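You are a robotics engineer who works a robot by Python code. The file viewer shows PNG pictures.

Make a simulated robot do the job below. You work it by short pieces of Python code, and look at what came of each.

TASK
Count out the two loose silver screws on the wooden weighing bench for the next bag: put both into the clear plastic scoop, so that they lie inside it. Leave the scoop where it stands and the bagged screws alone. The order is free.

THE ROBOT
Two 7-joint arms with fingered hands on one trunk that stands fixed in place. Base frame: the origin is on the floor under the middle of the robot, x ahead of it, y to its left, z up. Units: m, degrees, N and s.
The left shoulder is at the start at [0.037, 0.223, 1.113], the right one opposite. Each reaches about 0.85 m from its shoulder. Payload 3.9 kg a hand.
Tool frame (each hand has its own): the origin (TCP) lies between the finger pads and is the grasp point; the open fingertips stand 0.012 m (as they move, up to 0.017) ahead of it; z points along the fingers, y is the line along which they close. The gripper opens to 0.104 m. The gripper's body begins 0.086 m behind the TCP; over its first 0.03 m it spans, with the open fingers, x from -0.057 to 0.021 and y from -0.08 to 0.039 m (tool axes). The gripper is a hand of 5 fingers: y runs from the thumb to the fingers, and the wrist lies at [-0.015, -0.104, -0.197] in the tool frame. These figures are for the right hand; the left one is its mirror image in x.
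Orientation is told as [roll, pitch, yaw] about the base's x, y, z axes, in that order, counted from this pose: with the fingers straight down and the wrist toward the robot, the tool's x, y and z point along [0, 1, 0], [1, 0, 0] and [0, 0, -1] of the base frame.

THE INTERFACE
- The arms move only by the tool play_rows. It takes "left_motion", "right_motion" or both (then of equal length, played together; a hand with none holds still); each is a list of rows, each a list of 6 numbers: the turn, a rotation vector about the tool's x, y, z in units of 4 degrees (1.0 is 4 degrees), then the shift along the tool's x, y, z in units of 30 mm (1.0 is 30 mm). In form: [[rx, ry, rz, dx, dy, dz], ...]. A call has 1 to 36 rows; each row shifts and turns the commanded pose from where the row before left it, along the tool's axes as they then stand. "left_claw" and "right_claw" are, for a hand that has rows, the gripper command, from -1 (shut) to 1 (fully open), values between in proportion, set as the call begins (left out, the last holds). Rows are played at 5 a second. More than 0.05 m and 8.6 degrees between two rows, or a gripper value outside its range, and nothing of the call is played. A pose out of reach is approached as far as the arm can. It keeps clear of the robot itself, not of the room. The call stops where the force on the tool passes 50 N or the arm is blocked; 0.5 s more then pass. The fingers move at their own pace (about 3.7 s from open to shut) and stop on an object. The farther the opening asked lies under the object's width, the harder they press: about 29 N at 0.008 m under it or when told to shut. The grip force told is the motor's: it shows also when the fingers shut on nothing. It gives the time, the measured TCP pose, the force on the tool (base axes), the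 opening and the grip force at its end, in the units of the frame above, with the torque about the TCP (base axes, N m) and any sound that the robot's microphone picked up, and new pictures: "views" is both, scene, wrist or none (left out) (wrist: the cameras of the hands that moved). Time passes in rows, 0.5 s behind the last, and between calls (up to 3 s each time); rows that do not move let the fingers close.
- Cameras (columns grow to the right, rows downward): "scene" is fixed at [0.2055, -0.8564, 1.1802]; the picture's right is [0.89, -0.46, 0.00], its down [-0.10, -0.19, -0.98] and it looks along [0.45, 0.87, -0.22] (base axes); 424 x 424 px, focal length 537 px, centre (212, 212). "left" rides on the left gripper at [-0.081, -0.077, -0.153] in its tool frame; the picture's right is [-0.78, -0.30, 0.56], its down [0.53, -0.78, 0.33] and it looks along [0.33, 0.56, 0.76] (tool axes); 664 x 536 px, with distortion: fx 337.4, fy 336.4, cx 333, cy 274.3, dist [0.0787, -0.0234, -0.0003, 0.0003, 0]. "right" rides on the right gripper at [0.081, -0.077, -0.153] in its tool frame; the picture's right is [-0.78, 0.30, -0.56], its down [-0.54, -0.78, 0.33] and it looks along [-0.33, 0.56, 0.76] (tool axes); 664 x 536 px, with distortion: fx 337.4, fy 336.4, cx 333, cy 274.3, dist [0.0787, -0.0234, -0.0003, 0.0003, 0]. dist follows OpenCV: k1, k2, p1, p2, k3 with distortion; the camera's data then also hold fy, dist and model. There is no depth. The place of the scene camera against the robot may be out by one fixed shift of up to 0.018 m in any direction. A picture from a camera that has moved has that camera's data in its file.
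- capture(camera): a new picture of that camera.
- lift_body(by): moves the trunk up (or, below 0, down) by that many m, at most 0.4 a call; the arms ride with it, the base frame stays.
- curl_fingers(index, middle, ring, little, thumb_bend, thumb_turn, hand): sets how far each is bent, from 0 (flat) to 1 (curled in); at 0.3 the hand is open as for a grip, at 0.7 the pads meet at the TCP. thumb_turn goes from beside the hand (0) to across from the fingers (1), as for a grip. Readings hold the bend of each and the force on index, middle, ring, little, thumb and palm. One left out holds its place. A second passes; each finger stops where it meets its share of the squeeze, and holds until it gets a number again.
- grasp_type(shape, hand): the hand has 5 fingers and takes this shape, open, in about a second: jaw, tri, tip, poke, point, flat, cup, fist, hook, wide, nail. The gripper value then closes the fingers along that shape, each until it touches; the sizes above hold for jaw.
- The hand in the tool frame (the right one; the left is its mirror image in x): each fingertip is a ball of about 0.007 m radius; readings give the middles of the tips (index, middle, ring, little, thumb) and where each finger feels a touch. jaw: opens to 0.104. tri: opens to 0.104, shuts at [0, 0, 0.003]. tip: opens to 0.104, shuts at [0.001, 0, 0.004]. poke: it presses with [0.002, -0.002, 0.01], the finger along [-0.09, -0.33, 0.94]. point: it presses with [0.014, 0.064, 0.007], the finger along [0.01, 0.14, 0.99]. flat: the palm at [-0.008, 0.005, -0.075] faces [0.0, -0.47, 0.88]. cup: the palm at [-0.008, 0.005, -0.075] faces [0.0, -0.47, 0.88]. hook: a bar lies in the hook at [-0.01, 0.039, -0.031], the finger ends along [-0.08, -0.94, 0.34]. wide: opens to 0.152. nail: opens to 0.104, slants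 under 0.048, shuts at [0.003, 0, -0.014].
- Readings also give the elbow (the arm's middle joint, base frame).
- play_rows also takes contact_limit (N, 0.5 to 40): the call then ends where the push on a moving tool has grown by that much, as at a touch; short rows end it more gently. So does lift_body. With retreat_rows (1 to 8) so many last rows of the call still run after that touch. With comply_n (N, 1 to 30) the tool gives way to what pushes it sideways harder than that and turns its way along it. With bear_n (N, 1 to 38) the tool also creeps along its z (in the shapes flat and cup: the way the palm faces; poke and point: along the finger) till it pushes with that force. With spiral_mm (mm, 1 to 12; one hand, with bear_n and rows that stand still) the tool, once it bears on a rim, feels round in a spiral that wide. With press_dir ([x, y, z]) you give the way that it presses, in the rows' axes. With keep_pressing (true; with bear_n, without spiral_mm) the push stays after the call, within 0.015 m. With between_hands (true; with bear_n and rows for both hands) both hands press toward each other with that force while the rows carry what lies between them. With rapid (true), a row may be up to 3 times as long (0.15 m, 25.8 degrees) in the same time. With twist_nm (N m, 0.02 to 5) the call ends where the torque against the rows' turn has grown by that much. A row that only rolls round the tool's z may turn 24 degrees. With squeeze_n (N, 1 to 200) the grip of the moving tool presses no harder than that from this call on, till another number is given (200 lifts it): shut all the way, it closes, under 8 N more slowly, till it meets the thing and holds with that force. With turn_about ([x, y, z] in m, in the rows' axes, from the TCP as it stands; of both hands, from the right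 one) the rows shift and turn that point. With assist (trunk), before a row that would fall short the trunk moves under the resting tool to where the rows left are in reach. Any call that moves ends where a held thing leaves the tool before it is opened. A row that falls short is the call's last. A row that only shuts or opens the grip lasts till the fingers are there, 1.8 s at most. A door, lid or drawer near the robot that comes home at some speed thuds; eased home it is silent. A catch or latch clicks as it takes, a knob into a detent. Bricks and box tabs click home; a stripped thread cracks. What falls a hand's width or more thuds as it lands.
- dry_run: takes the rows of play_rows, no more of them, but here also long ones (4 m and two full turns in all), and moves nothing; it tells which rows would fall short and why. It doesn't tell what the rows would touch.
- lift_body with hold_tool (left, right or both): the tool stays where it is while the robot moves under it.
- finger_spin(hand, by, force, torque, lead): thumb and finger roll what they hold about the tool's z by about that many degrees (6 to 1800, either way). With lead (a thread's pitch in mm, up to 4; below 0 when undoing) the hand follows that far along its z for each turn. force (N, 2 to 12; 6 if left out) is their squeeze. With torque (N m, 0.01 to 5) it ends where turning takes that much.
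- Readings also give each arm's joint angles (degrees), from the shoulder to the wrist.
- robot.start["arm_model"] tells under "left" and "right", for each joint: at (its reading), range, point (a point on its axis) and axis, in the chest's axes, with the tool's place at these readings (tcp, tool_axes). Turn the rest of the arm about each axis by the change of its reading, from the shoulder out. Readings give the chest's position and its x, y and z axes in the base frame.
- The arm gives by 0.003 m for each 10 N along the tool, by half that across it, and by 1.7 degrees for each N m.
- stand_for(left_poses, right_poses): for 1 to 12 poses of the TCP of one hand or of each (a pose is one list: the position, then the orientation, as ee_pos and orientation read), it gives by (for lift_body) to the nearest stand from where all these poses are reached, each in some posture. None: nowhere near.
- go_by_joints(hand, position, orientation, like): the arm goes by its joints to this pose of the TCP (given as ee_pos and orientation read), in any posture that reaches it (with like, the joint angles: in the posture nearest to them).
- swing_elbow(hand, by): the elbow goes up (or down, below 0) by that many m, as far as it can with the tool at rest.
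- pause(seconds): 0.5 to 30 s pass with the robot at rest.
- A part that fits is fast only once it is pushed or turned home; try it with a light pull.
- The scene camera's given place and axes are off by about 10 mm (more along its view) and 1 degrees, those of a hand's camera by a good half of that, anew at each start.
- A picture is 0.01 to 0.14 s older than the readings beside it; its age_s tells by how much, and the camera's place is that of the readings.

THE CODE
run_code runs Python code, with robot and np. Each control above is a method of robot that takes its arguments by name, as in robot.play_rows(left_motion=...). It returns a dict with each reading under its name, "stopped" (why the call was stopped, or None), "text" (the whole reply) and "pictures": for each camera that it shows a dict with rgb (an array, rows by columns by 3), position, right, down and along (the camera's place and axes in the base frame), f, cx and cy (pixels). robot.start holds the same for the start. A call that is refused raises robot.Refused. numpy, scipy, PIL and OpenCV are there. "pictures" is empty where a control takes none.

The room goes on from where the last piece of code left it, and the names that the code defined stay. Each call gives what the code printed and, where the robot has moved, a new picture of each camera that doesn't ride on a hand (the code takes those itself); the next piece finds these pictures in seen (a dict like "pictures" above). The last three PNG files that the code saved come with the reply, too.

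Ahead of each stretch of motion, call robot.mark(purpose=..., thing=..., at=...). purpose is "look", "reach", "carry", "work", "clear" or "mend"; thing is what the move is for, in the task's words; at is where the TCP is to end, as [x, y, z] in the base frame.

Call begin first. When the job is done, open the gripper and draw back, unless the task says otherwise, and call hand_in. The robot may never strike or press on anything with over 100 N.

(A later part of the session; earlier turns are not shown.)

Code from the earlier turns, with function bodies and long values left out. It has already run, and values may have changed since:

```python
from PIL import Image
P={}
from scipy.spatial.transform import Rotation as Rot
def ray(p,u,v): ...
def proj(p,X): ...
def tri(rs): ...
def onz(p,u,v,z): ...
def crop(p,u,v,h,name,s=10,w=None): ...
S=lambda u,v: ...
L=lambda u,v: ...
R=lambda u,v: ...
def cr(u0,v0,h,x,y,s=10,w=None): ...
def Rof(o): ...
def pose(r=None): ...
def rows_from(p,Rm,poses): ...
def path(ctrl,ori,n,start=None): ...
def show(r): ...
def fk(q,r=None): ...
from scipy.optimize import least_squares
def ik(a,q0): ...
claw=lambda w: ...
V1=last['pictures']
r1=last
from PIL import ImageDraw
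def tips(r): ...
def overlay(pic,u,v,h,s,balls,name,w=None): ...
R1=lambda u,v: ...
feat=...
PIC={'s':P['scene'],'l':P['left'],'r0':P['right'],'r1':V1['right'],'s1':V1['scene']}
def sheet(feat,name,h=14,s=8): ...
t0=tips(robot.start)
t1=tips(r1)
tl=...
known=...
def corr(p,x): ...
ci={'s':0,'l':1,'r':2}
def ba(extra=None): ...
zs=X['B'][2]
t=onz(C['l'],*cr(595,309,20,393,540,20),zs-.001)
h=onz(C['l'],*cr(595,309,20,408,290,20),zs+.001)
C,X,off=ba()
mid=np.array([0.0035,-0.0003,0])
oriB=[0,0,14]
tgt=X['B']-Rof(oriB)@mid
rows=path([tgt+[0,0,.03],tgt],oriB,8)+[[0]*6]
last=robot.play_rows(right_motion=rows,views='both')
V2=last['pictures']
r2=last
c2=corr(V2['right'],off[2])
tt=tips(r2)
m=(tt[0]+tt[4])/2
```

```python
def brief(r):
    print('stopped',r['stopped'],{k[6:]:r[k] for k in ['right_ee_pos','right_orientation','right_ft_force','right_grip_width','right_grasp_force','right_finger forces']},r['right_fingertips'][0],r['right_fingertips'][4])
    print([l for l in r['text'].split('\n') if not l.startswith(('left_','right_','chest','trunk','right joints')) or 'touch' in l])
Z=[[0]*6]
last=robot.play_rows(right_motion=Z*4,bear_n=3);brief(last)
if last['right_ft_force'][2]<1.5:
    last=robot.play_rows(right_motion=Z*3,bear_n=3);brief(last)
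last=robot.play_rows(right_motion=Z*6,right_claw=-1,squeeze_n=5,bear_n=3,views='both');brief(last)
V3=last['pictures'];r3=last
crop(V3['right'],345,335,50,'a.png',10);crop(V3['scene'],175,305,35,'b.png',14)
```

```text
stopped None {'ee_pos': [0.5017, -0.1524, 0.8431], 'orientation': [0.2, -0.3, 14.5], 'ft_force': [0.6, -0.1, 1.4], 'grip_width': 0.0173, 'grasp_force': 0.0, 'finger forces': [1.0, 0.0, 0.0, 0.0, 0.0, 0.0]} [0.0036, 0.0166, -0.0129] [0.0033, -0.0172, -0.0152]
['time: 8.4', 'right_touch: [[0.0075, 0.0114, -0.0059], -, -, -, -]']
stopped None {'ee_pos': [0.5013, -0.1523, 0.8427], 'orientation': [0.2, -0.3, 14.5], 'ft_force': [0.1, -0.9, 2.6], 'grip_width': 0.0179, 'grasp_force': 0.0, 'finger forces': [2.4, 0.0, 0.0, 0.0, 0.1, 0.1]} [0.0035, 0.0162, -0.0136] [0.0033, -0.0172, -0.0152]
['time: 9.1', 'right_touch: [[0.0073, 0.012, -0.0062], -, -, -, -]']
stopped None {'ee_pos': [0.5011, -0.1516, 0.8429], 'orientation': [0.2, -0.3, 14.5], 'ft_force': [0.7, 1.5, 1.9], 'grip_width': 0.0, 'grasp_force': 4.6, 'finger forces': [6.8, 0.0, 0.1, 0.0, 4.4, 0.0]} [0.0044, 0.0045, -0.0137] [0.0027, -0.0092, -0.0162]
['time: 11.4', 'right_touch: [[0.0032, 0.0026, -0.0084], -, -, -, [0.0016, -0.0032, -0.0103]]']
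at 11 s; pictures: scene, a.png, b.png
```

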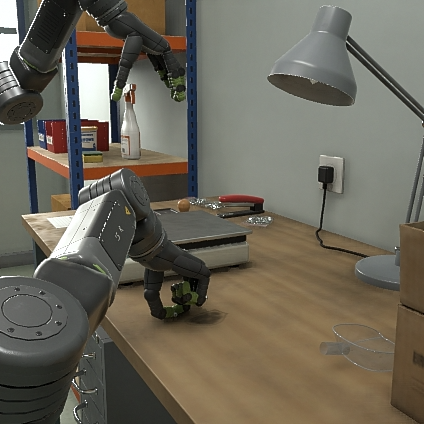

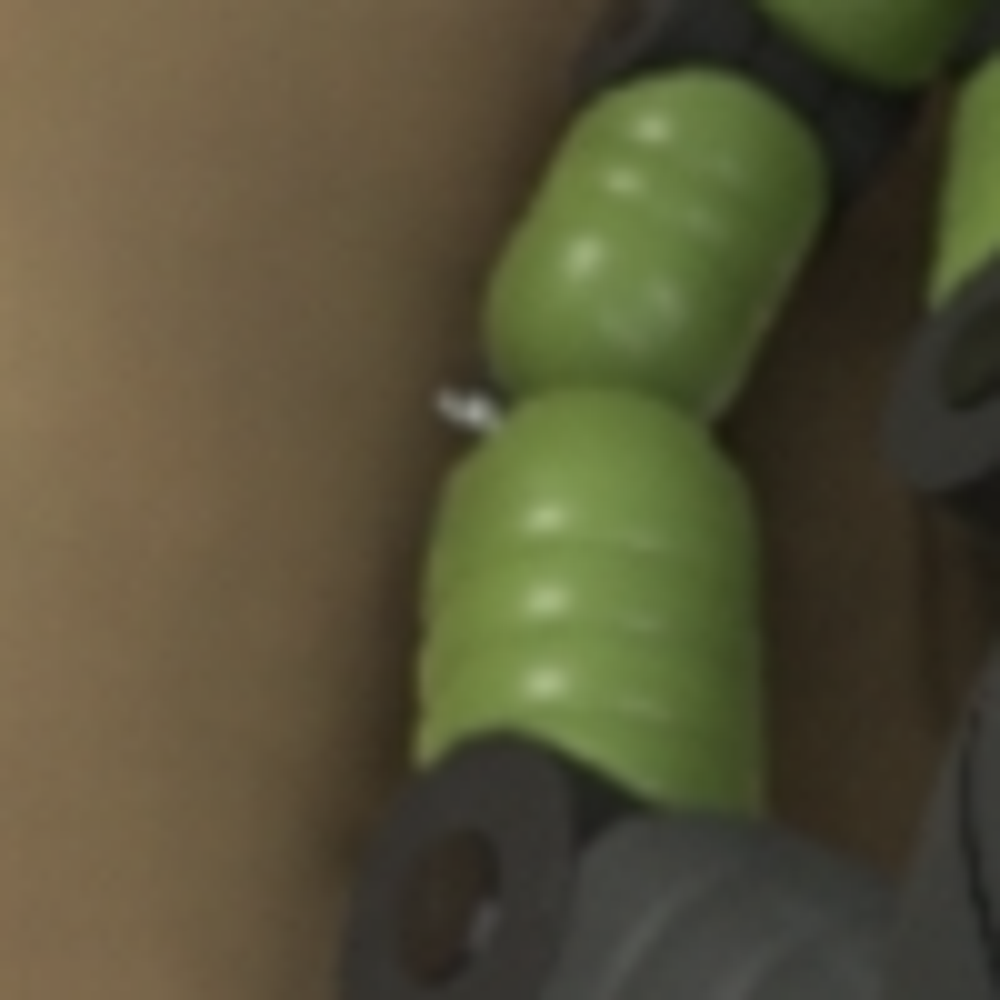

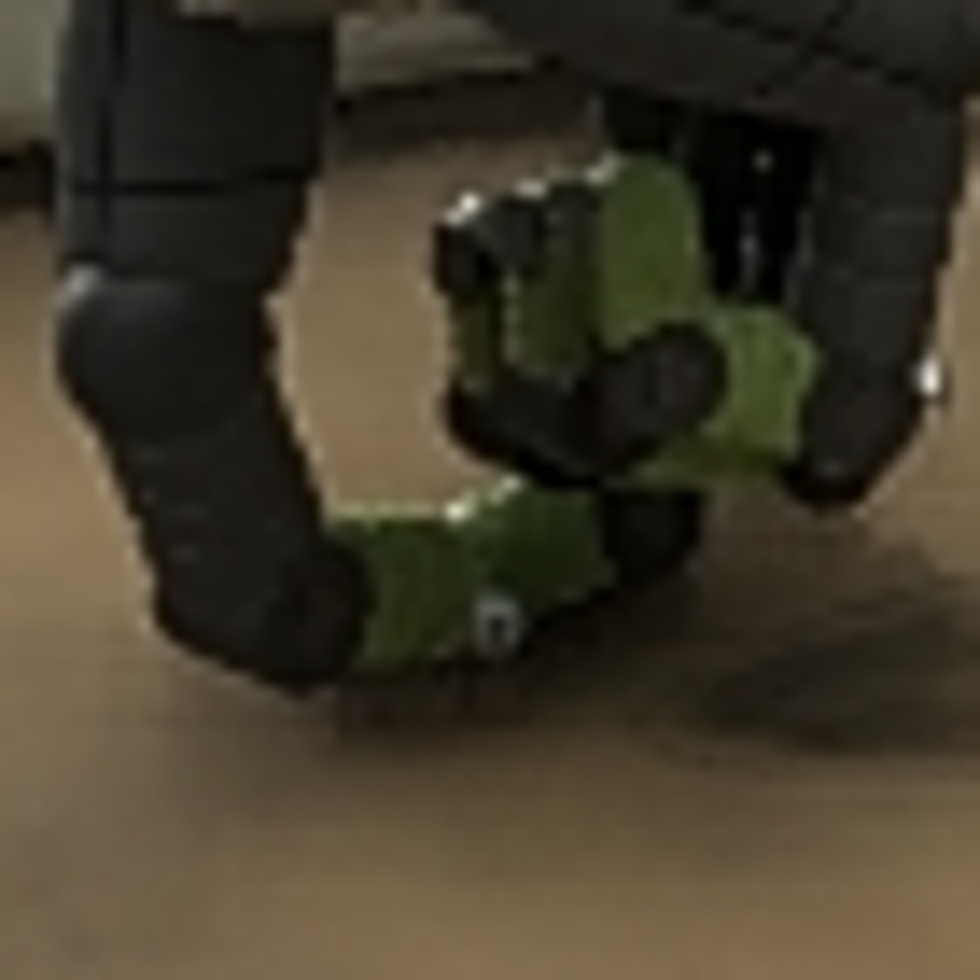

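```python
robot.mark(purpose="carry",thing="first silver screw to the clear plastic scoop",at=[0.683,-0.387,0.86])
last=robot.play_rows(right_motion=[[0,0,0,0,0,-0.008/0.03]]*5,views='both');brief(last)
V4=last['pictures'];r4=last
crop(V4['right'],335,335,70,'a.png',7);crop(V4['scene'],175,295,35,'b.png',14)
C,X,off=ba(lambda X:[(X['stain'][2]-0.8492)/.0004])
zt=0.8492
for n,a in {'lipL':(365,235),'lipR':(685,495),'backL':(215,520),'back':(350,680),'backR':(520,760),'R':(640,620),'L':(260,350)}.items():
    print(n,onz(C['r0'],*cr(310,215,50,*a),zt+.002))
# rim: intersect right-camera rim rays with the scene picture's rim curve
rimS=np.array([cr(362,345,45,x,y,w=60) for x,y in [(800,362),(760,320),(680,272),(560,243),(450,238),(360,247),(315,268),(305,290),(335,325),(385,365),(465,415),(560,460),(655,495),(725,514),(820,526),(920,526)]])
rimS=np.concatenate([np.linspace(a,b,30) for a,b in zip(rimS,rimS[1:])])
for a in [(330,197),(290,245),(250,320),(235,420),(260,500),(305,563),(360,613),(480,705),(550,742),(620,750),(700,690),(742,570)]:
    best=[]
    for zz in np.arange(.85,.92,.0005):
        Y=onz(C['r0'],*cr(310,215,50,*a),zz);best.append((np.min(np.linalg.norm(rimS-proj(C['s'],Y),axis=1)),Y))
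    e=np.array([b[0] for b in best])
    print(a,[best[i][1] for i in range(1,len(e)-1) if e[i]<.6 and e[i]<e[i-1] and e[i]<=e[i+1]])
```

```text
stopped None {'ee_pos': [0.5026, -0.1524, 0.8828], 'orientation': [0.2, -0.3, 14.5], 'ft_force': [-0.4, -0.2, 0.0], 'grip_width': 0.0, 'grasp_force': 4.9, 'finger forces': [4.4, 0.1, 0.0, 0.0, 4.2, 0.0]} [0.0055, 0.0041, -0.0145] [0.0027, -0.0092, -0.0162]
['time: 12.8', 'right_touch: [[0.0029, -0.002, -0.0087], -, -, -, [0.003, -0.0024, -0.01]]']
A s [0.3 0.2]; A l [0. 0.]; A r0 [ 0. -0.]; A r1 [-0.4  0. ]; B s [-0.2  0.1]; B r0 [ 0.3 -0.2]; B r1 [ 0.1 -0.1]; btn l [ 0.3 -0.1]; btn r0 [ 0.1 -0.3]; btn r1 [-0.3 -0.1]; stain l [-0.5 -0.1]; stain r0 [0.6 0.5]; stain r1 [-0.6  0.3]; pl1 s [-0.6  0.1]; pl1 l [-0.1 -0.5]; pl1 r1 [-0.1  0.1]; pl2 s [ 0.2 -0.1]; pl2 l [ 0.2 -0.2]; pl2 r1 [-0.2 -0. ]; pan1 s [-0.2  0.2]; pan1 l [0.2 0. ]; pan1 r1 [ 0.1 -0.2]; pan2 s [ 0.9 -0.3]; pan2 l [0.3 0.4]; pan2 r1 [-0.4  0.1]; box s [0.1 0.1]; box r0 [-1.1  0. ]; lip s [-0.1  0.1]; lip r0 [ 0.3 -0.2]; r1 [-0.5  0.1]; r1 [1.1 1.4]; r0 [ 0.4 -0.2]; r0 [-0.6 -1. ]; r0 [1.2 0.2]; r0 [ 0.1 -0.5]; s [-0.3 -1. ]; s [-0.4 -0.8]; s [-0.   0.4]; s [0.  0.3]; s [ 0.1 -0.2]; s [-0.1  0.3]; s [-0.1  0.6]; 
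[[-7.21 11.04  8.37  0.63  0.48  0.23]
 [ 3.07 -0.49 -2.97  0.18  0.22 -0.06]
 [-6.04  2.18  1.55  0.04 -0.27  0.  ]]
A [ 0.5721 -0.1096  0.8521] [0.9 0.8 0.7]
B [ 0.5014 -0.1503  0.8521] [0.8 0.7 0.8]
btn [ 0.9154 -0.2266  0.8714] [4.3 2.  2.7]
stain [ 0.5679 -0.1586  0.8495] [1.  0.8 0.4]
pl1 [ 0.7268 -0.0065  0.9243] [2.9 1.6 1.8]
pl2 [ 0.553  -0.0062  0.9229] [1.6 1.3 1.7]
pan1 [0.4637 0.0039 0.9016] [0.8 1.3 1.4]
pan2 [0.5461 0.0035 0.9023] [1.2 1.2 1.3]
box [ 0.6113 -0.476   0.8501] [1.9 1.6 1. ]
lip [ 0.7215 -0.3522  0.8505] [2.4 1.8 1.7]
lipL [ 0.7199 -0.3518  0.8512]
lipR [ 0.717  -0.4236  0.8512]
backL [ 0.6491 -0.3533  0.8512]
back [ 0.6382 -0.3847  0.8512]
backR [ 0.6452 -0.4165  0.8512]
R [ 0.6864 -0.4255  0.8512]
L [ 0.6843 -0.3461  0.8512]
(330, 197) [array([ 0.7115, -0.3422,  0.862 ])]
(290, 245) [array([ 0.6882, -0.3393,  0.8715])]
(250, 320) [array([ 0.666 , -0.3392,  0.876 ])]
(235, 420) [array([ 0.665 , -0.3476,  0.8555]), array([ 0.6445, -0.3443,  0.8795])]
(260, 500) [array([ 0.6366, -0.3539,  0.877 ]), array([ 0.6353, -0.3537,  0.8785]), array([ 0.6341, -0.3534,  0.88  ]), array([ 0.6328, -0.3532,  0.8815])]
(305, 563) []
(360, 613) [array([ 0.6234, -0.374 ,  0.885 ]), array([ 0.6177, -0.3725,  0.892 ]), array([ 0.6169, -0.3723,  0.893 ])]
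(480, 705) [array([ 0.6232, -0.3973,  0.884 ]), array([ 0.605 , -0.3912,  0.9065])]
(550, 742) [array([ 0.6258, -0.4102,  0.8835]), array([ 0.6021, -0.4014,  0.9125])]
(620, 750) [array([ 0.6349, -0.422 ,  0.881 ]), array([ 0.6053, -0.4103,  0.9165])]
(700, 690) [array([ 0.6579, -0.4315,  0.878 ]), array([ 0.6282, -0.4197,  0.9115])]
(742, 570) []
at 13 s; pictures: scene, a.png, b.png
```

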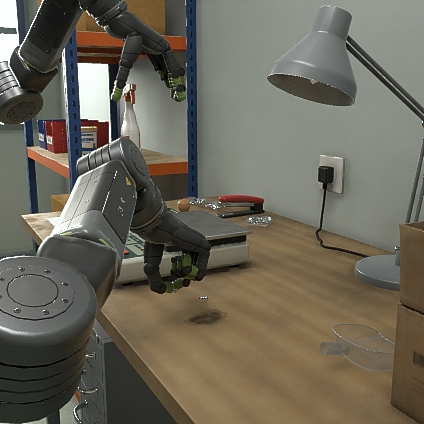

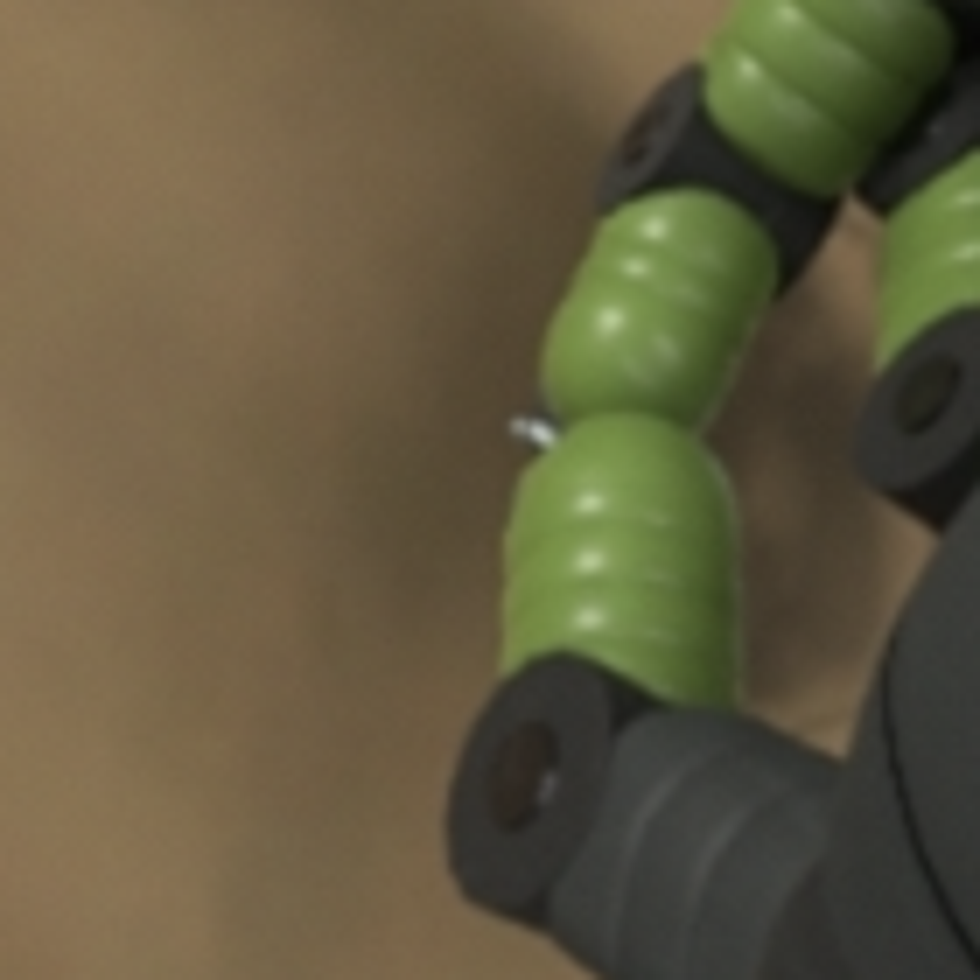

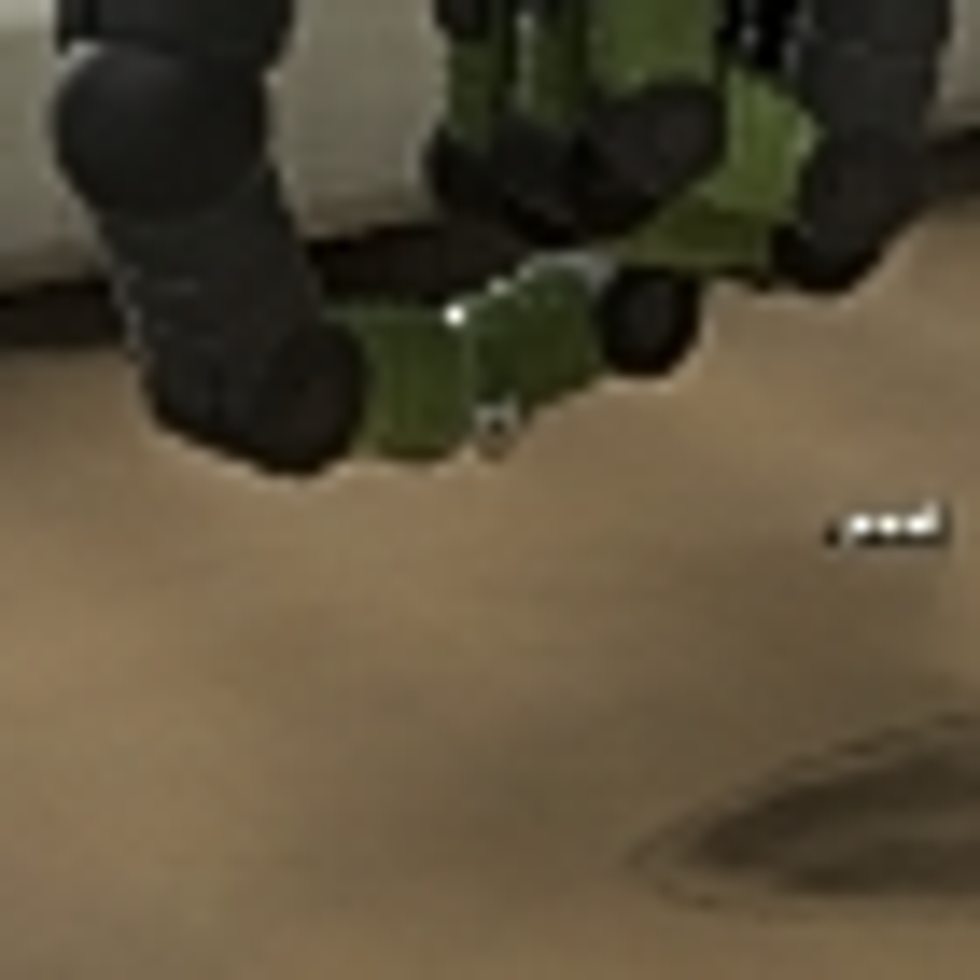

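```python
S=lambda u,v:ray(C['s'],(u+.5)/3-.5,(v+.5)/3-.5)
R=lambda u,v:ray(C['r0'],(u+.5)/2-.5,(v+.5)/2-.5)
def onplane(r,p0,n):
    o,d=r;return o+d*((p0-o)@n)/(d@n)
n=np.cross(R(863,295)[1],R(838,395)[1])
top=onplane(S(1199,673),R(863,295)[0],n);print('upper box corner',top,'far',onplane(R(863,295),top,np.array([0,0,1.])))
p,Rm=pose(r4)
for nm,(x,y),xs in [('pip low',(830,290),[-.055,-.04,-.025]),('dip low',(570,243),[-.045,-.03,-.015]),('dip2',(460,205),[-.03,-.015]),('thumb ip back',(148,400),[.005,.014]),('thumb ip low',(300,475),[-.007,0]),('thumb mp back',(55,130),[.005,.014])]:
    print(nm,[Rm.T@(onplane(ray(C['s'],*cr(175,295,35,x,y,14)),p+Rm[:,0]*xx,Rm[:,0])-p) for xx in xs])
p,Rm=pose(r1)
for nm,uv in [('thumb ip axis',(665,790)),('ip back',(655,830)),('mp back',(815,905))]:
    print(nm,[Rm.T@(onplane(ray(C['r1'],uv[0]/2,uv[1]/2),p+Rm[:,0]*xx,Rm[:,0])-p) for xx in (.008,.014)])
rows=path([[0.53,-0.19,0.925],[0.66,-0.34,0.925],[0.688,-0.383,0.898]],[0,0,2],16)
print(robot.dry_run(right_motion=rows)['text'])
```

```text
upper box corner [ 0.6164 -0.4661  1.0433] far [ 0.7628 -0.4652  1.0433]
pip low [array([-0.055 ,  0.001 , -0.0373]), array([-0.04  ,  0.0138, -0.0303]), array([-0.025 ,  0.0267, -0.0233])]
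dip low [array([-0.045 , -0.0241, -0.0456]), array([-0.03  , -0.0122, -0.039 ]), array([-0.015 , -0.0002, -0.0323])]
dip2 [array([-0.03  , -0.0261, -0.0462]), array([-0.015 , -0.0145, -0.0398])]
thumb ip back [array([ 0.005 , -0.0399, -0.0197]), array([ 0.014 , -0.0336, -0.0156])]
thumb ip low [array([-0.007 , -0.0297, -0.0122]), array([-0.    , -0.0246, -0.0089])]
thumb mp back [array([ 0.005 , -0.0503, -0.051 ]), array([ 0.014 , -0.0441, -0.0474])]
thumb ip axis [array([ 0.008 , -0.0383, -0.0195]), array([ 0.014 , -0.0416, -0.0297])]
ip back [array([ 0.008 , -0.0467, -0.0203]), array([ 0.014 , -0.0493, -0.0304])]
mp back [array([ 0.008 , -0.0578, -0.0685]), array([ 0.014 , -0.0594, -0.0748])]
every row is in reach
right fingertips at the last pose, as now bent (base frame): [[0.69, -0.378, 0.912], [0.684, -0.392, 0.955], [0.681, -0.409, 0.962], [0.681, -0.42, 0.967], [0.677, -0.381, 0.914]]
at 13 s; pictures: scene
```

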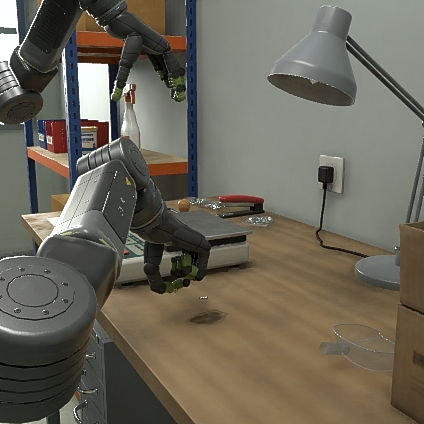

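```python
robot.mark(purpose="carry",thing="first silver screw to the clear plastic scoop",at=[0.688,-0.383,0.849])
rows=path([[0.53,-0.19,0.92],[0.67,-0.35,0.925],[0.688,-0.383,0.893]],[0,0,1],16)+Z
last=robot.play_rows(right_motion=rows,views='both');brief(last);print(last['right_elbow'],last['chest position'])
V5=last['pictures'];r5=last
Image.fromarray(V5['right']['rgb']).resize((1328,1072),Image.LANCZOS).save('a.png')
Image.fromarray(V5['scene']['rgb']).resize((1272,1272),Image.LANCZOS).save('b.png')
floor=[onz(C['r0'],*cr(310,215,50,*a),zt+.002) for a in [(365,235),(685,495),(215,520),(350,680),(520,760),(640,620),(260,350)]]
p,Rm=pose();m=p+Rm@[.003,-.002,0];m[2]=.853
overlay(corr(V5['right'],off[2]),320,350,110,5,[(f,.0005) for f in floor]+[(m,.002)],'c.png')
```

```text
stopped None {'ee_pos': [0.6862, -0.3837, 0.8927], 'orientation': [0.1, 0.0, 0.7], 'ft_force': [-0.2, -0.6, -0.5], 'grip_width': 0.0, 'grasp_force': 5.2, 'finger forces': [4.7, 0.0, 0.0, 0.1, 3.9, 0.1]} [0.0055, 0.0041, -0.0145] [0.0032, -0.0088, -0.0144]
['time: 16.6', 'right_touch: [[0.0031, -0.0022, -0.0089], -, -, -, [0.0014, -0.0031, -0.0103]]']
[0.2834, -0.4254, 1.0365] [-0.0004, -0.0015, 1.1155]
at 17 s; pictures: scene, a.png, b.png, c.png
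```

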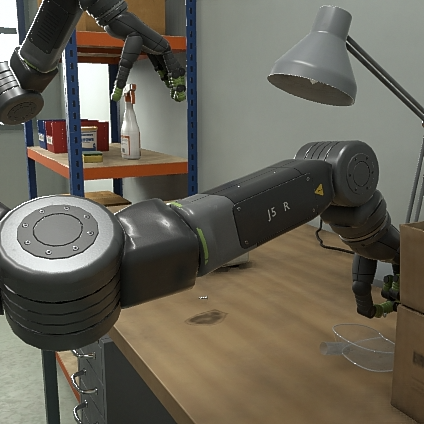

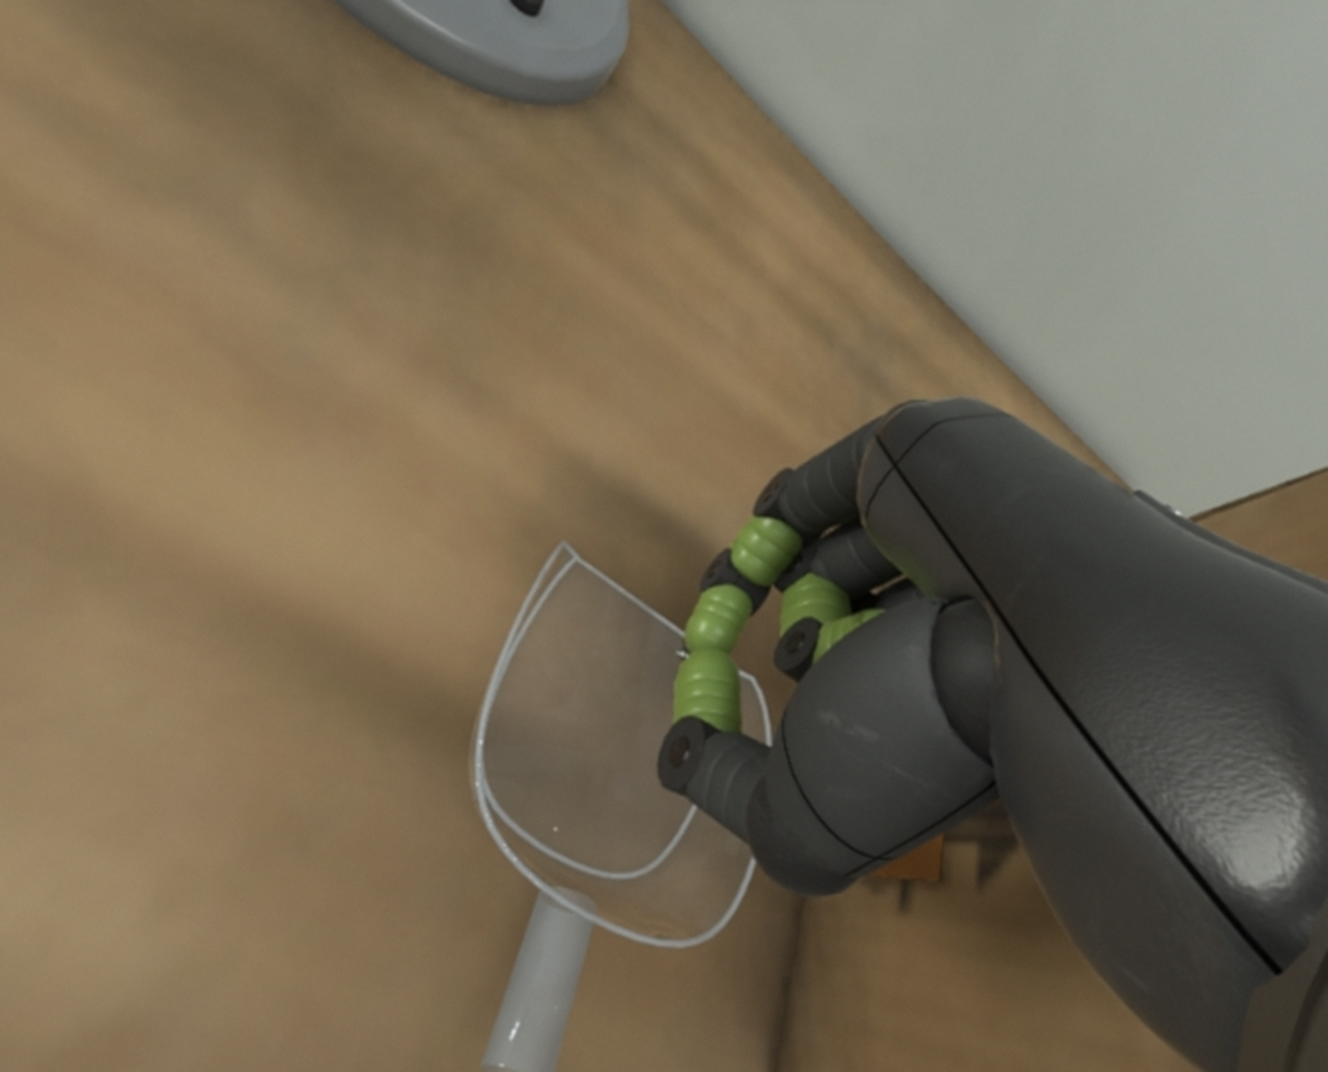

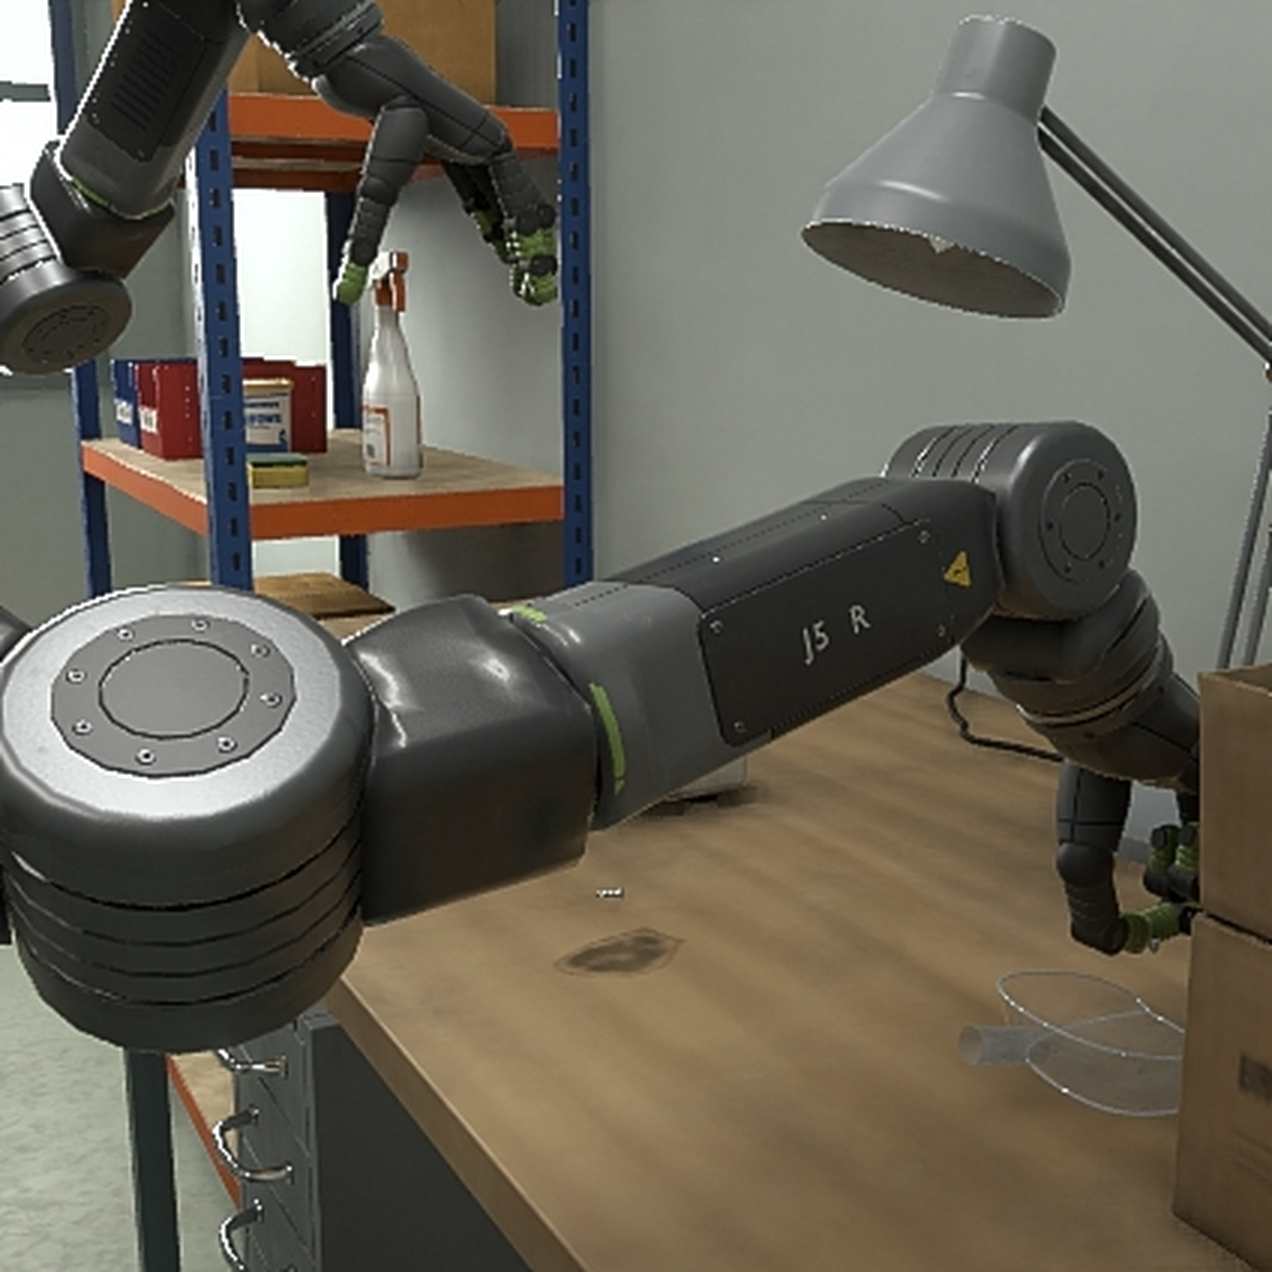

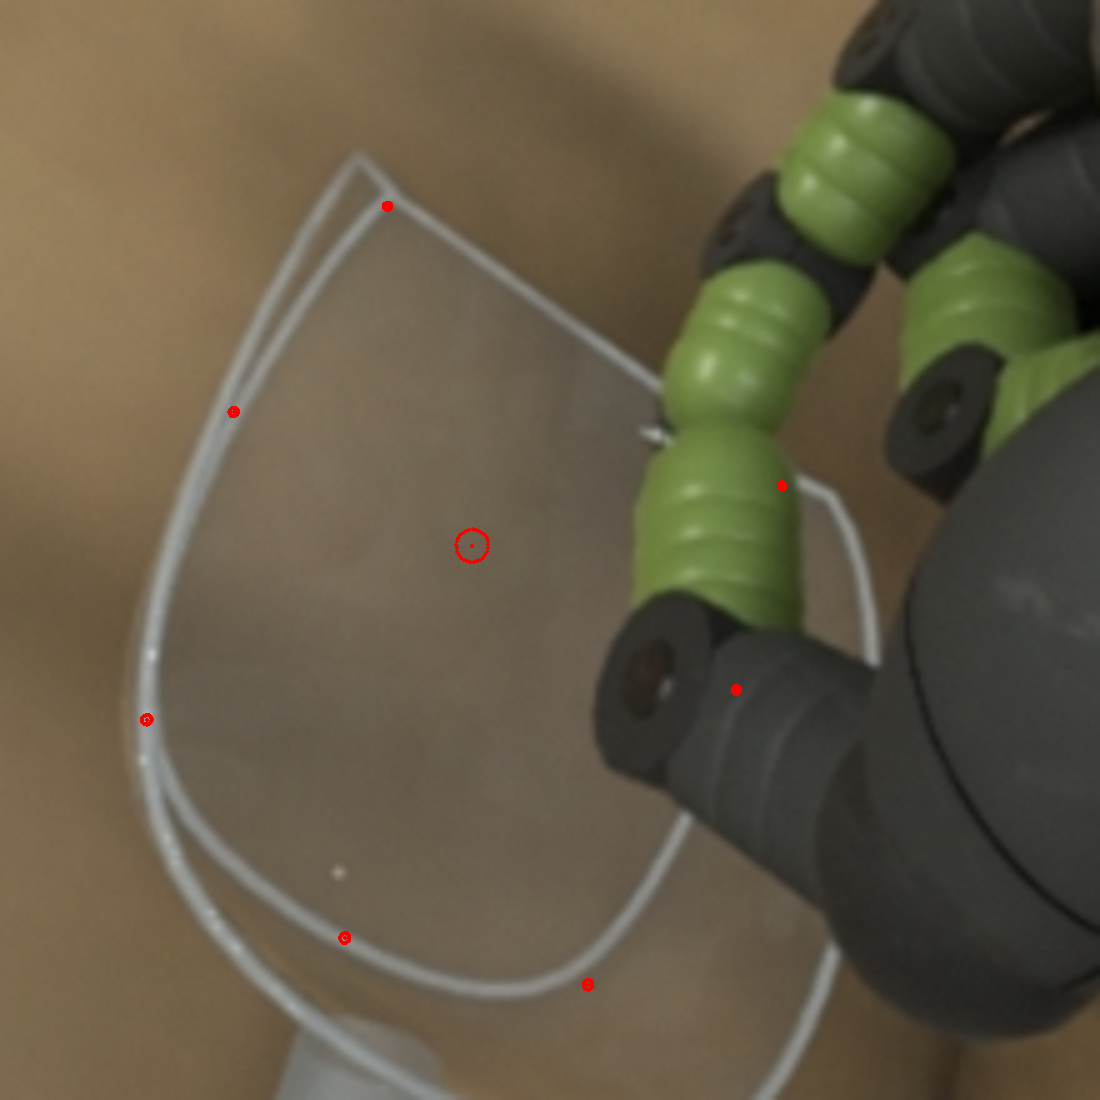

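```python
q=np.array(last['right_joint angles']);print(q)
pt,Rt,pts=fk(q);print(pt,pts[5],pts[6])
q2=q.copy();q2[5]+=1;ax=Rot.from_matrix(fk(q2)[1]@Rt.T).as_rotvec();ax/=np.linalg.norm(ax);print(ax)
cap,e=tri([S(1085,518),(pts[5],ax)]);print('cap',cap,e,(cap-pts[5])@ax)
c5=corr(V5['right'],off[2])
for uv in [(565,903),(500,840),(660,942),(745,890),(770,730)]:print(onz(c5,uv[0]/2,uv[1]/2,.883))
print('box bottom',onz(c5,800/2,905/2,zt),onz(c5,777/2,1070/2,zt))
a=np.cross(ax,[1,0,0]);a/=np.linalg.norm(a);b=np.cross(ax,a)
ring=np.array([pts[5]+(cap-pts[5])*s+.034*(np.cos(t)*a+np.sin(t)*b) for t in np.linspace(0,6.28,60) for s in (.6,.8,1)])
def dbox(Q):return np.min(np.linalg.norm(np.maximum(0,np.c_[.614-Q[:,0],Q[:,1]+.465,Q[:,2]-1.046]),axis=1))
for T in [[.684,-.383,.846],[.684,-.390,.846]]:print(dbox(ring+T-pose()[0]))
```

```text
[ 75.3  41.  -50.9  58.   57.8 -65.7   8.6]
[ 0.6852 -0.3822  0.8956] [ 0.5804 -0.3983  1.0925] [ 0.6136 -0.3979  1.0487]
[ 0.132  -0.987   0.0912]
cap [ 0.5859 -0.4402  1.0957] [0.0006723192285507995, 0.0006723192285503948] 0.04235463431250621
[ 0.6248 -0.377   0.883 ]
[ 0.6305 -0.3566  0.883 ]
[ 0.6258 -0.4042  0.883 ]
[ 0.6452 -0.4255  0.883 ]
[ 0.6893 -0.4217  0.883 ]
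box bottom [ 0.6576 -0.4757  0.8492] [ 0.6134 -0.4775  0.8492]
0.027250474874640437
0.02046274931855844
at 17 s; pictures: none, as the robot has not moved
```

```python
robot.mark(purpose="carry",thing="first silver screw to the clear plastic scoop",at=[0.686,-0.389,0.8465])
rows=path([[0.686,-0.389,0.875],[0.686,-0.389,0.8465]],[0,0,0],9)
last=robot.play_rows(right_motion=rows,contact_limit=2,views='both');brief(last)
V6=last['pictures'];r6=last
overlay(corr(V6['right'],off[2]),350,370,130,4,[(f,.0005) for f in floor],'a.png')
crop(V6['scene'],362,335,45,'b.png',10,60)
```

```text
stopped None {'ee_pos': [0.6859, -0.3904, 0.8454], 'orientation': [-0.5, -0.1, 0.1], 'ft_force': [0.2, -0.4, 0.8], 'grip_width': 0.0, 'grasp_force': 5.1, 'finger forces': [5.2, 0.1, 0.1, 0.0, 5.0, 0.0]} [0.0055, 0.0041, -0.0145] [0.0032, -0.0088, -0.0144]
['time: 19.2', 'right_touch: [[0.0042, -0.0021, -0.0085], -, -, -, [0.0038, -0.0027, -0.0088]]']
at 19 s; pictures: scene, a.png, b.png
```

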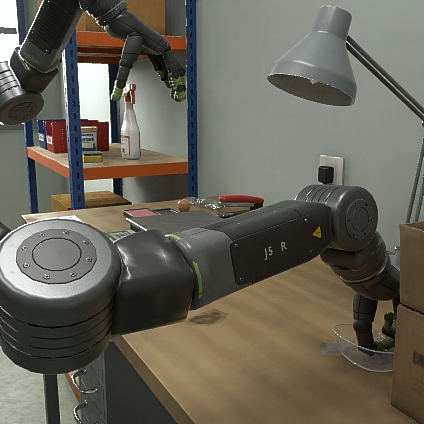

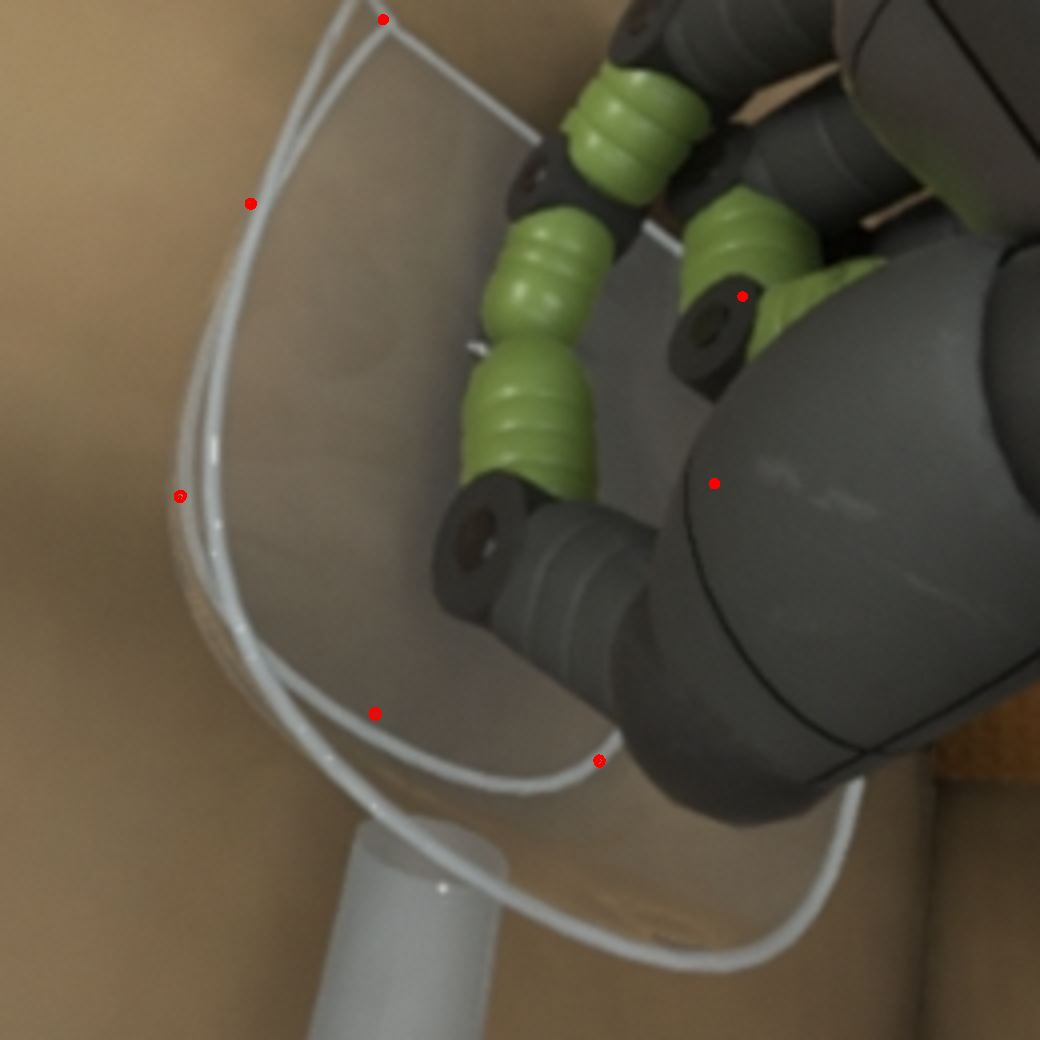

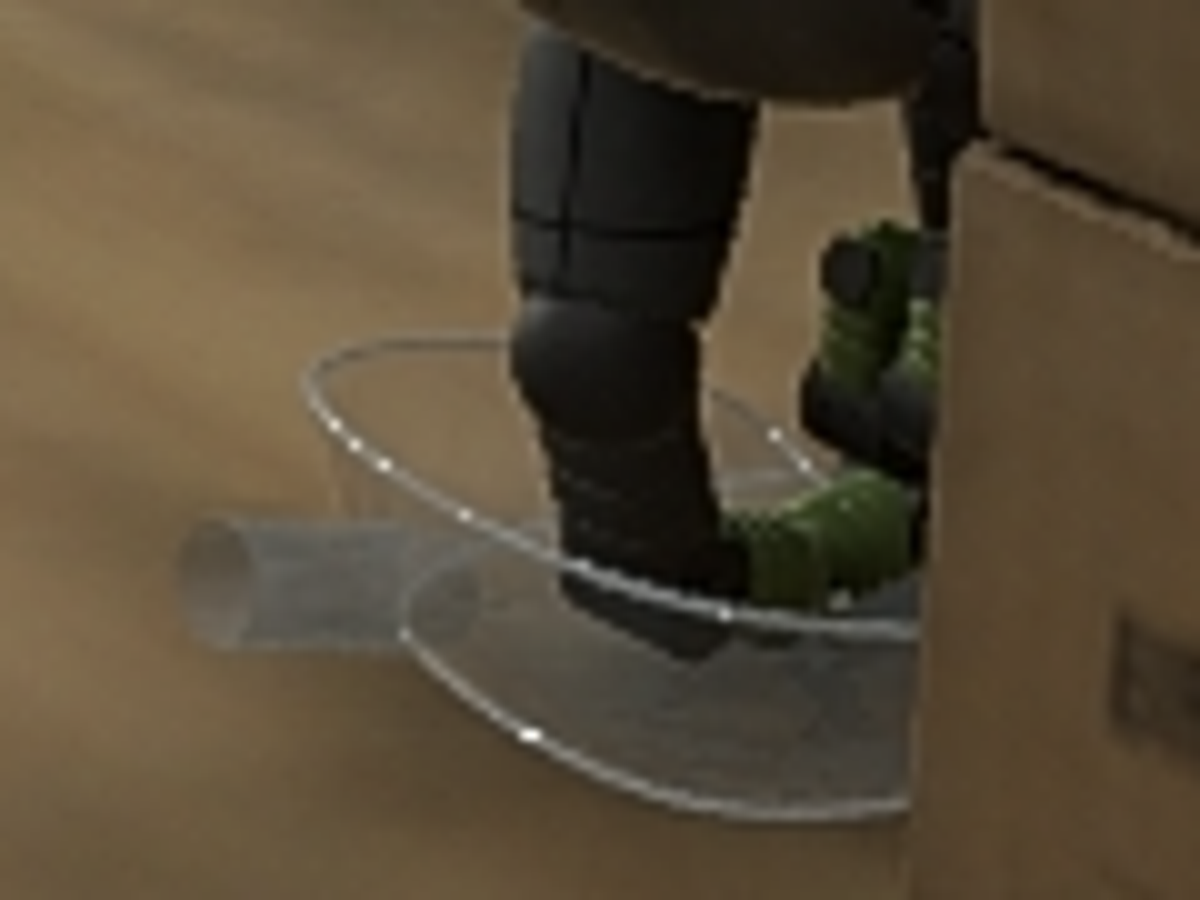

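```python
robot.mark(purpose="clear",thing="first silver screw in the clear plastic scoop",at=[0.686,-0.388,0.895])
up=lambda d:[0,0,0,0,0,-d/0.03]
last=robot.play_rows(right_motion=[up(d) for d in (.0005,.0005,.0005,.001,.003,.007,.011,.013,.009,.005)],right_claw=claw(0.014),views='both');brief(last)
V7=last['pictures'];r7=last
overlay(corr(V7['right'],off[2]),320,350,110,5,[(f,.0005) for f in floor],'a.png')
crop(V7['scene'],362,335,45,'b.png',10,60)
```

```text
stopped None {'ee_pos': [0.685, -0.39, 0.8968], 'orientation': [-0.5, -0.1, 0.1], 'ft_force': [0.5, 0.7, -0.9], 'grip_width': 0.0147, 'grasp_force': 0.1, 'finger forces': [0.0, 0.1, 0.1, 0.0, 0.2, 0.0]} [0.0036, 0.015, -0.0126] [0.003, -0.0155, -0.0149]
['time: 22.5']
at 23 s; pictures: scene, a.png, b.png
```

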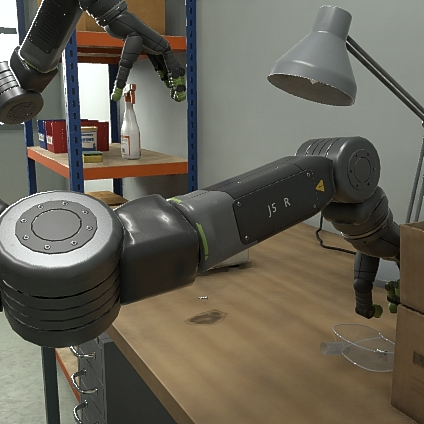

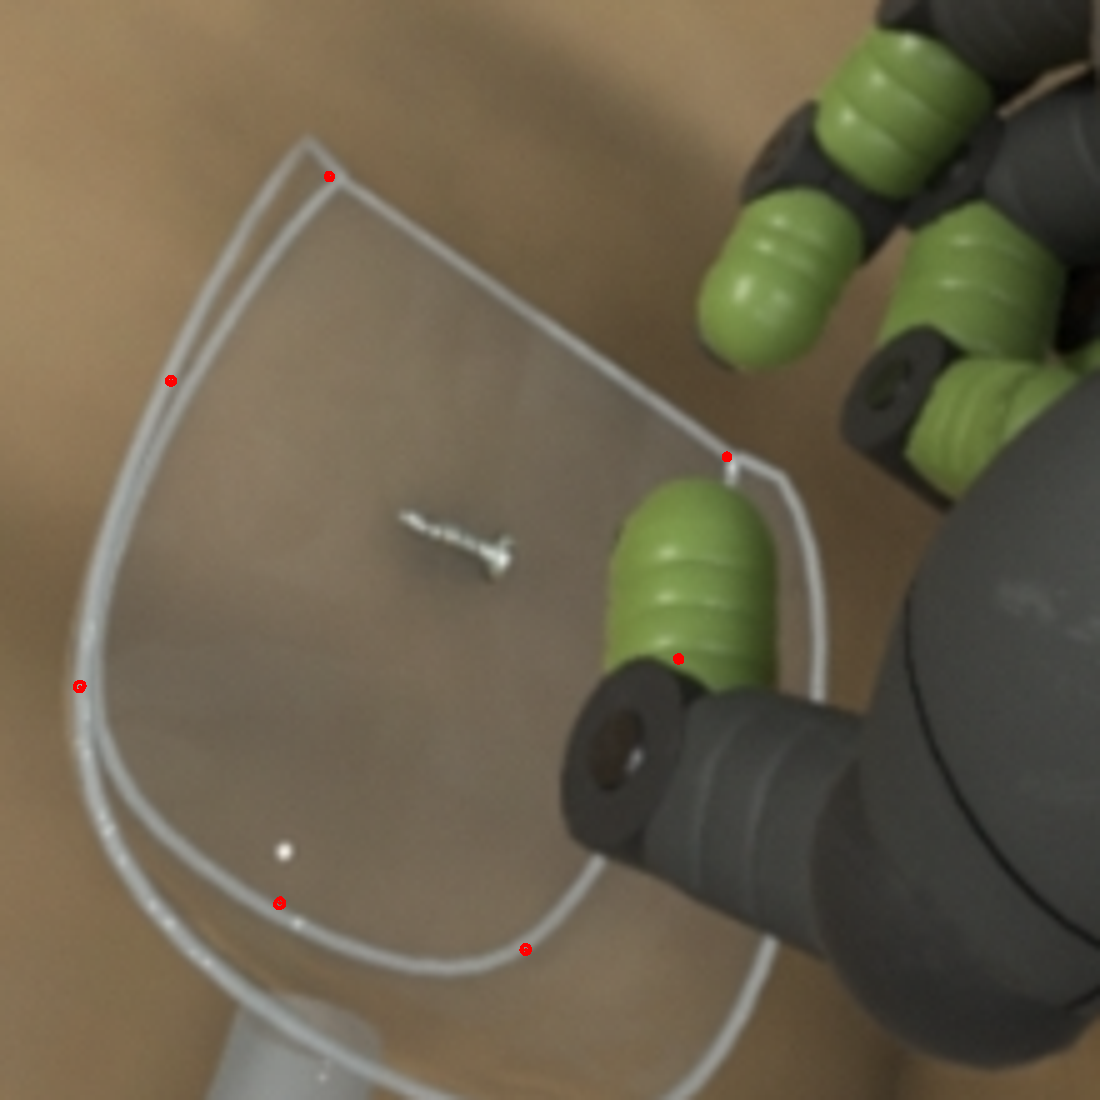

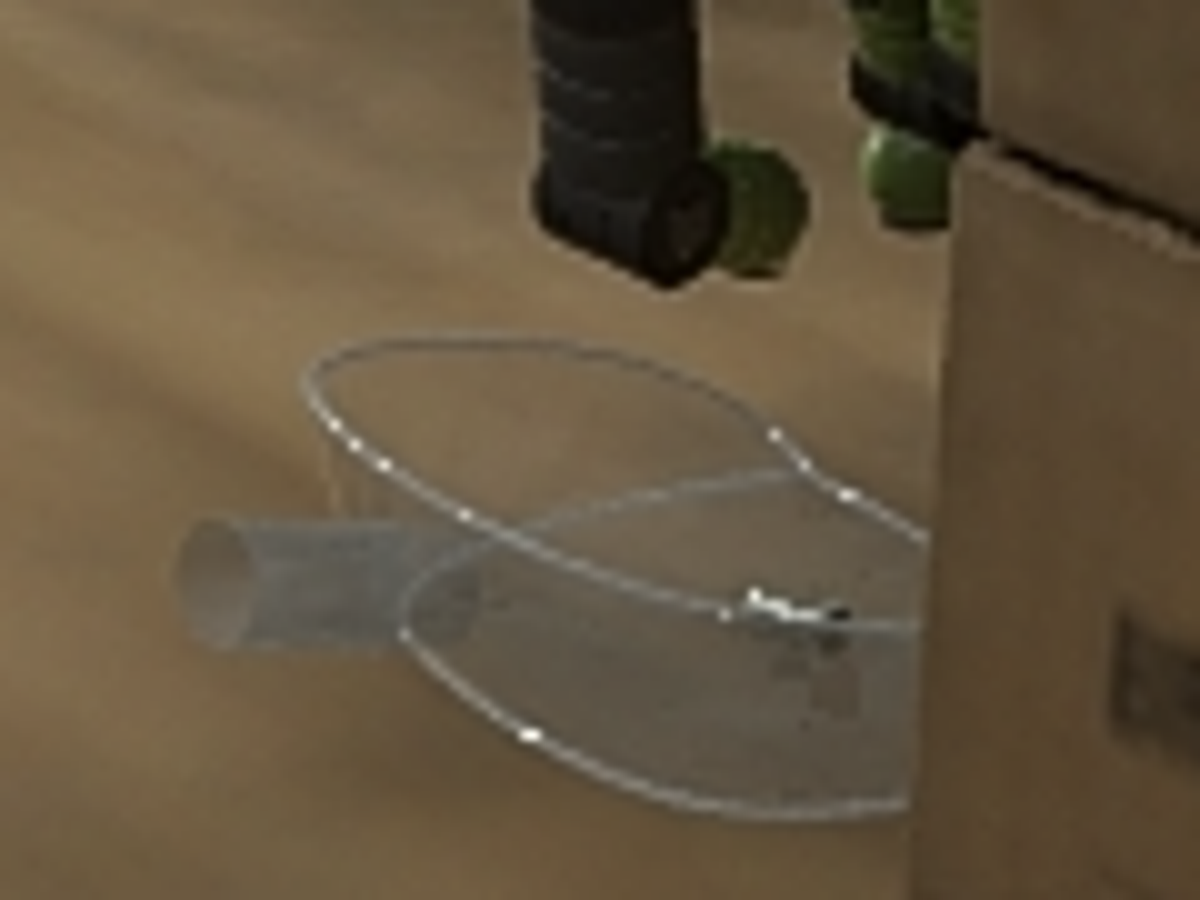

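```python
c7=corr(V7['right'],off[2])
print('first screw',onz(c7,*cr(320,350,110,400,515,5),.852),onz(c7,*cr(320,350,110,503,558,5),.854))
oriA=[0,0,52]
tgt=X['A']+[-.0004,0,0]-Rof(oriA)@mid;tgt[2]=0.850
robot.mark(purpose="reach",thing="second loose silver screw",at=[float(tgt[0]),float(tgt[1]),0.843])
rows=path([[0.655,-0.32,0.91],[tgt[0],tgt[1]-.005,0.915],tgt+[0,0,.045],tgt],oriA,20)+Z
d=robot.dry_run(right_motion=rows)['text'];print(d)
if d.startswith('every row'):
    last=robot.play_rows(right_motion=rows,right_claw=claw(0.018),views='both');brief(last)
    V8=last['pictures'];r8=last
    c8=corr(V8['right'],off[2]);tt=tips(r8);m=(tt[0]+tt[4])/2;m[2]=X['A'][2];print(tgt,m)
    overlay(c8,345,335,50,10,[(tt[0],.007),(tt[4],.007),(X['A'],.0005),(m,.0001)],'a.png')
    overlay(corr(V8['scene'],off[0]),203,290,35,14,[(tt[0],.007),(tt[4],.007),(X['A'],.0005)],'b.png')
```

```text
first screw [ 0.6837 -0.3797  0.852 ] [ 0.6848 -0.3943  0.854 ]
every row is in reach
right fingertips at the last pose, as now bent (base frame): [[0.582, -0.096, 0.864], [0.58, -0.119, 0.898], [0.59, -0.13, 0.906], [0.6, -0.139, 0.913], [0.564, -0.12, 0.866]]
stopped None {'ee_pos': [0.5754, -0.1091, 0.8513], 'orientation': [0.0, 0.0, 51.9], 'ft_force': [-0.6, 0.6, 0.3], 'grip_width': 0.018, 'grasp_force': 0.1, 'finger forces': [0.0, 0.1, 0.1, 0.0, 0.0, 0.0]} [0.0028, 0.0174, -0.0131] [0.0028, -0.0175, -0.0149]
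['time: 27.0']
[ 0.5746 -0.1115  0.85  ] [ 0.5732 -0.1074  0.8521]
at 27 s; pictures: scene, a.png, b.png
```

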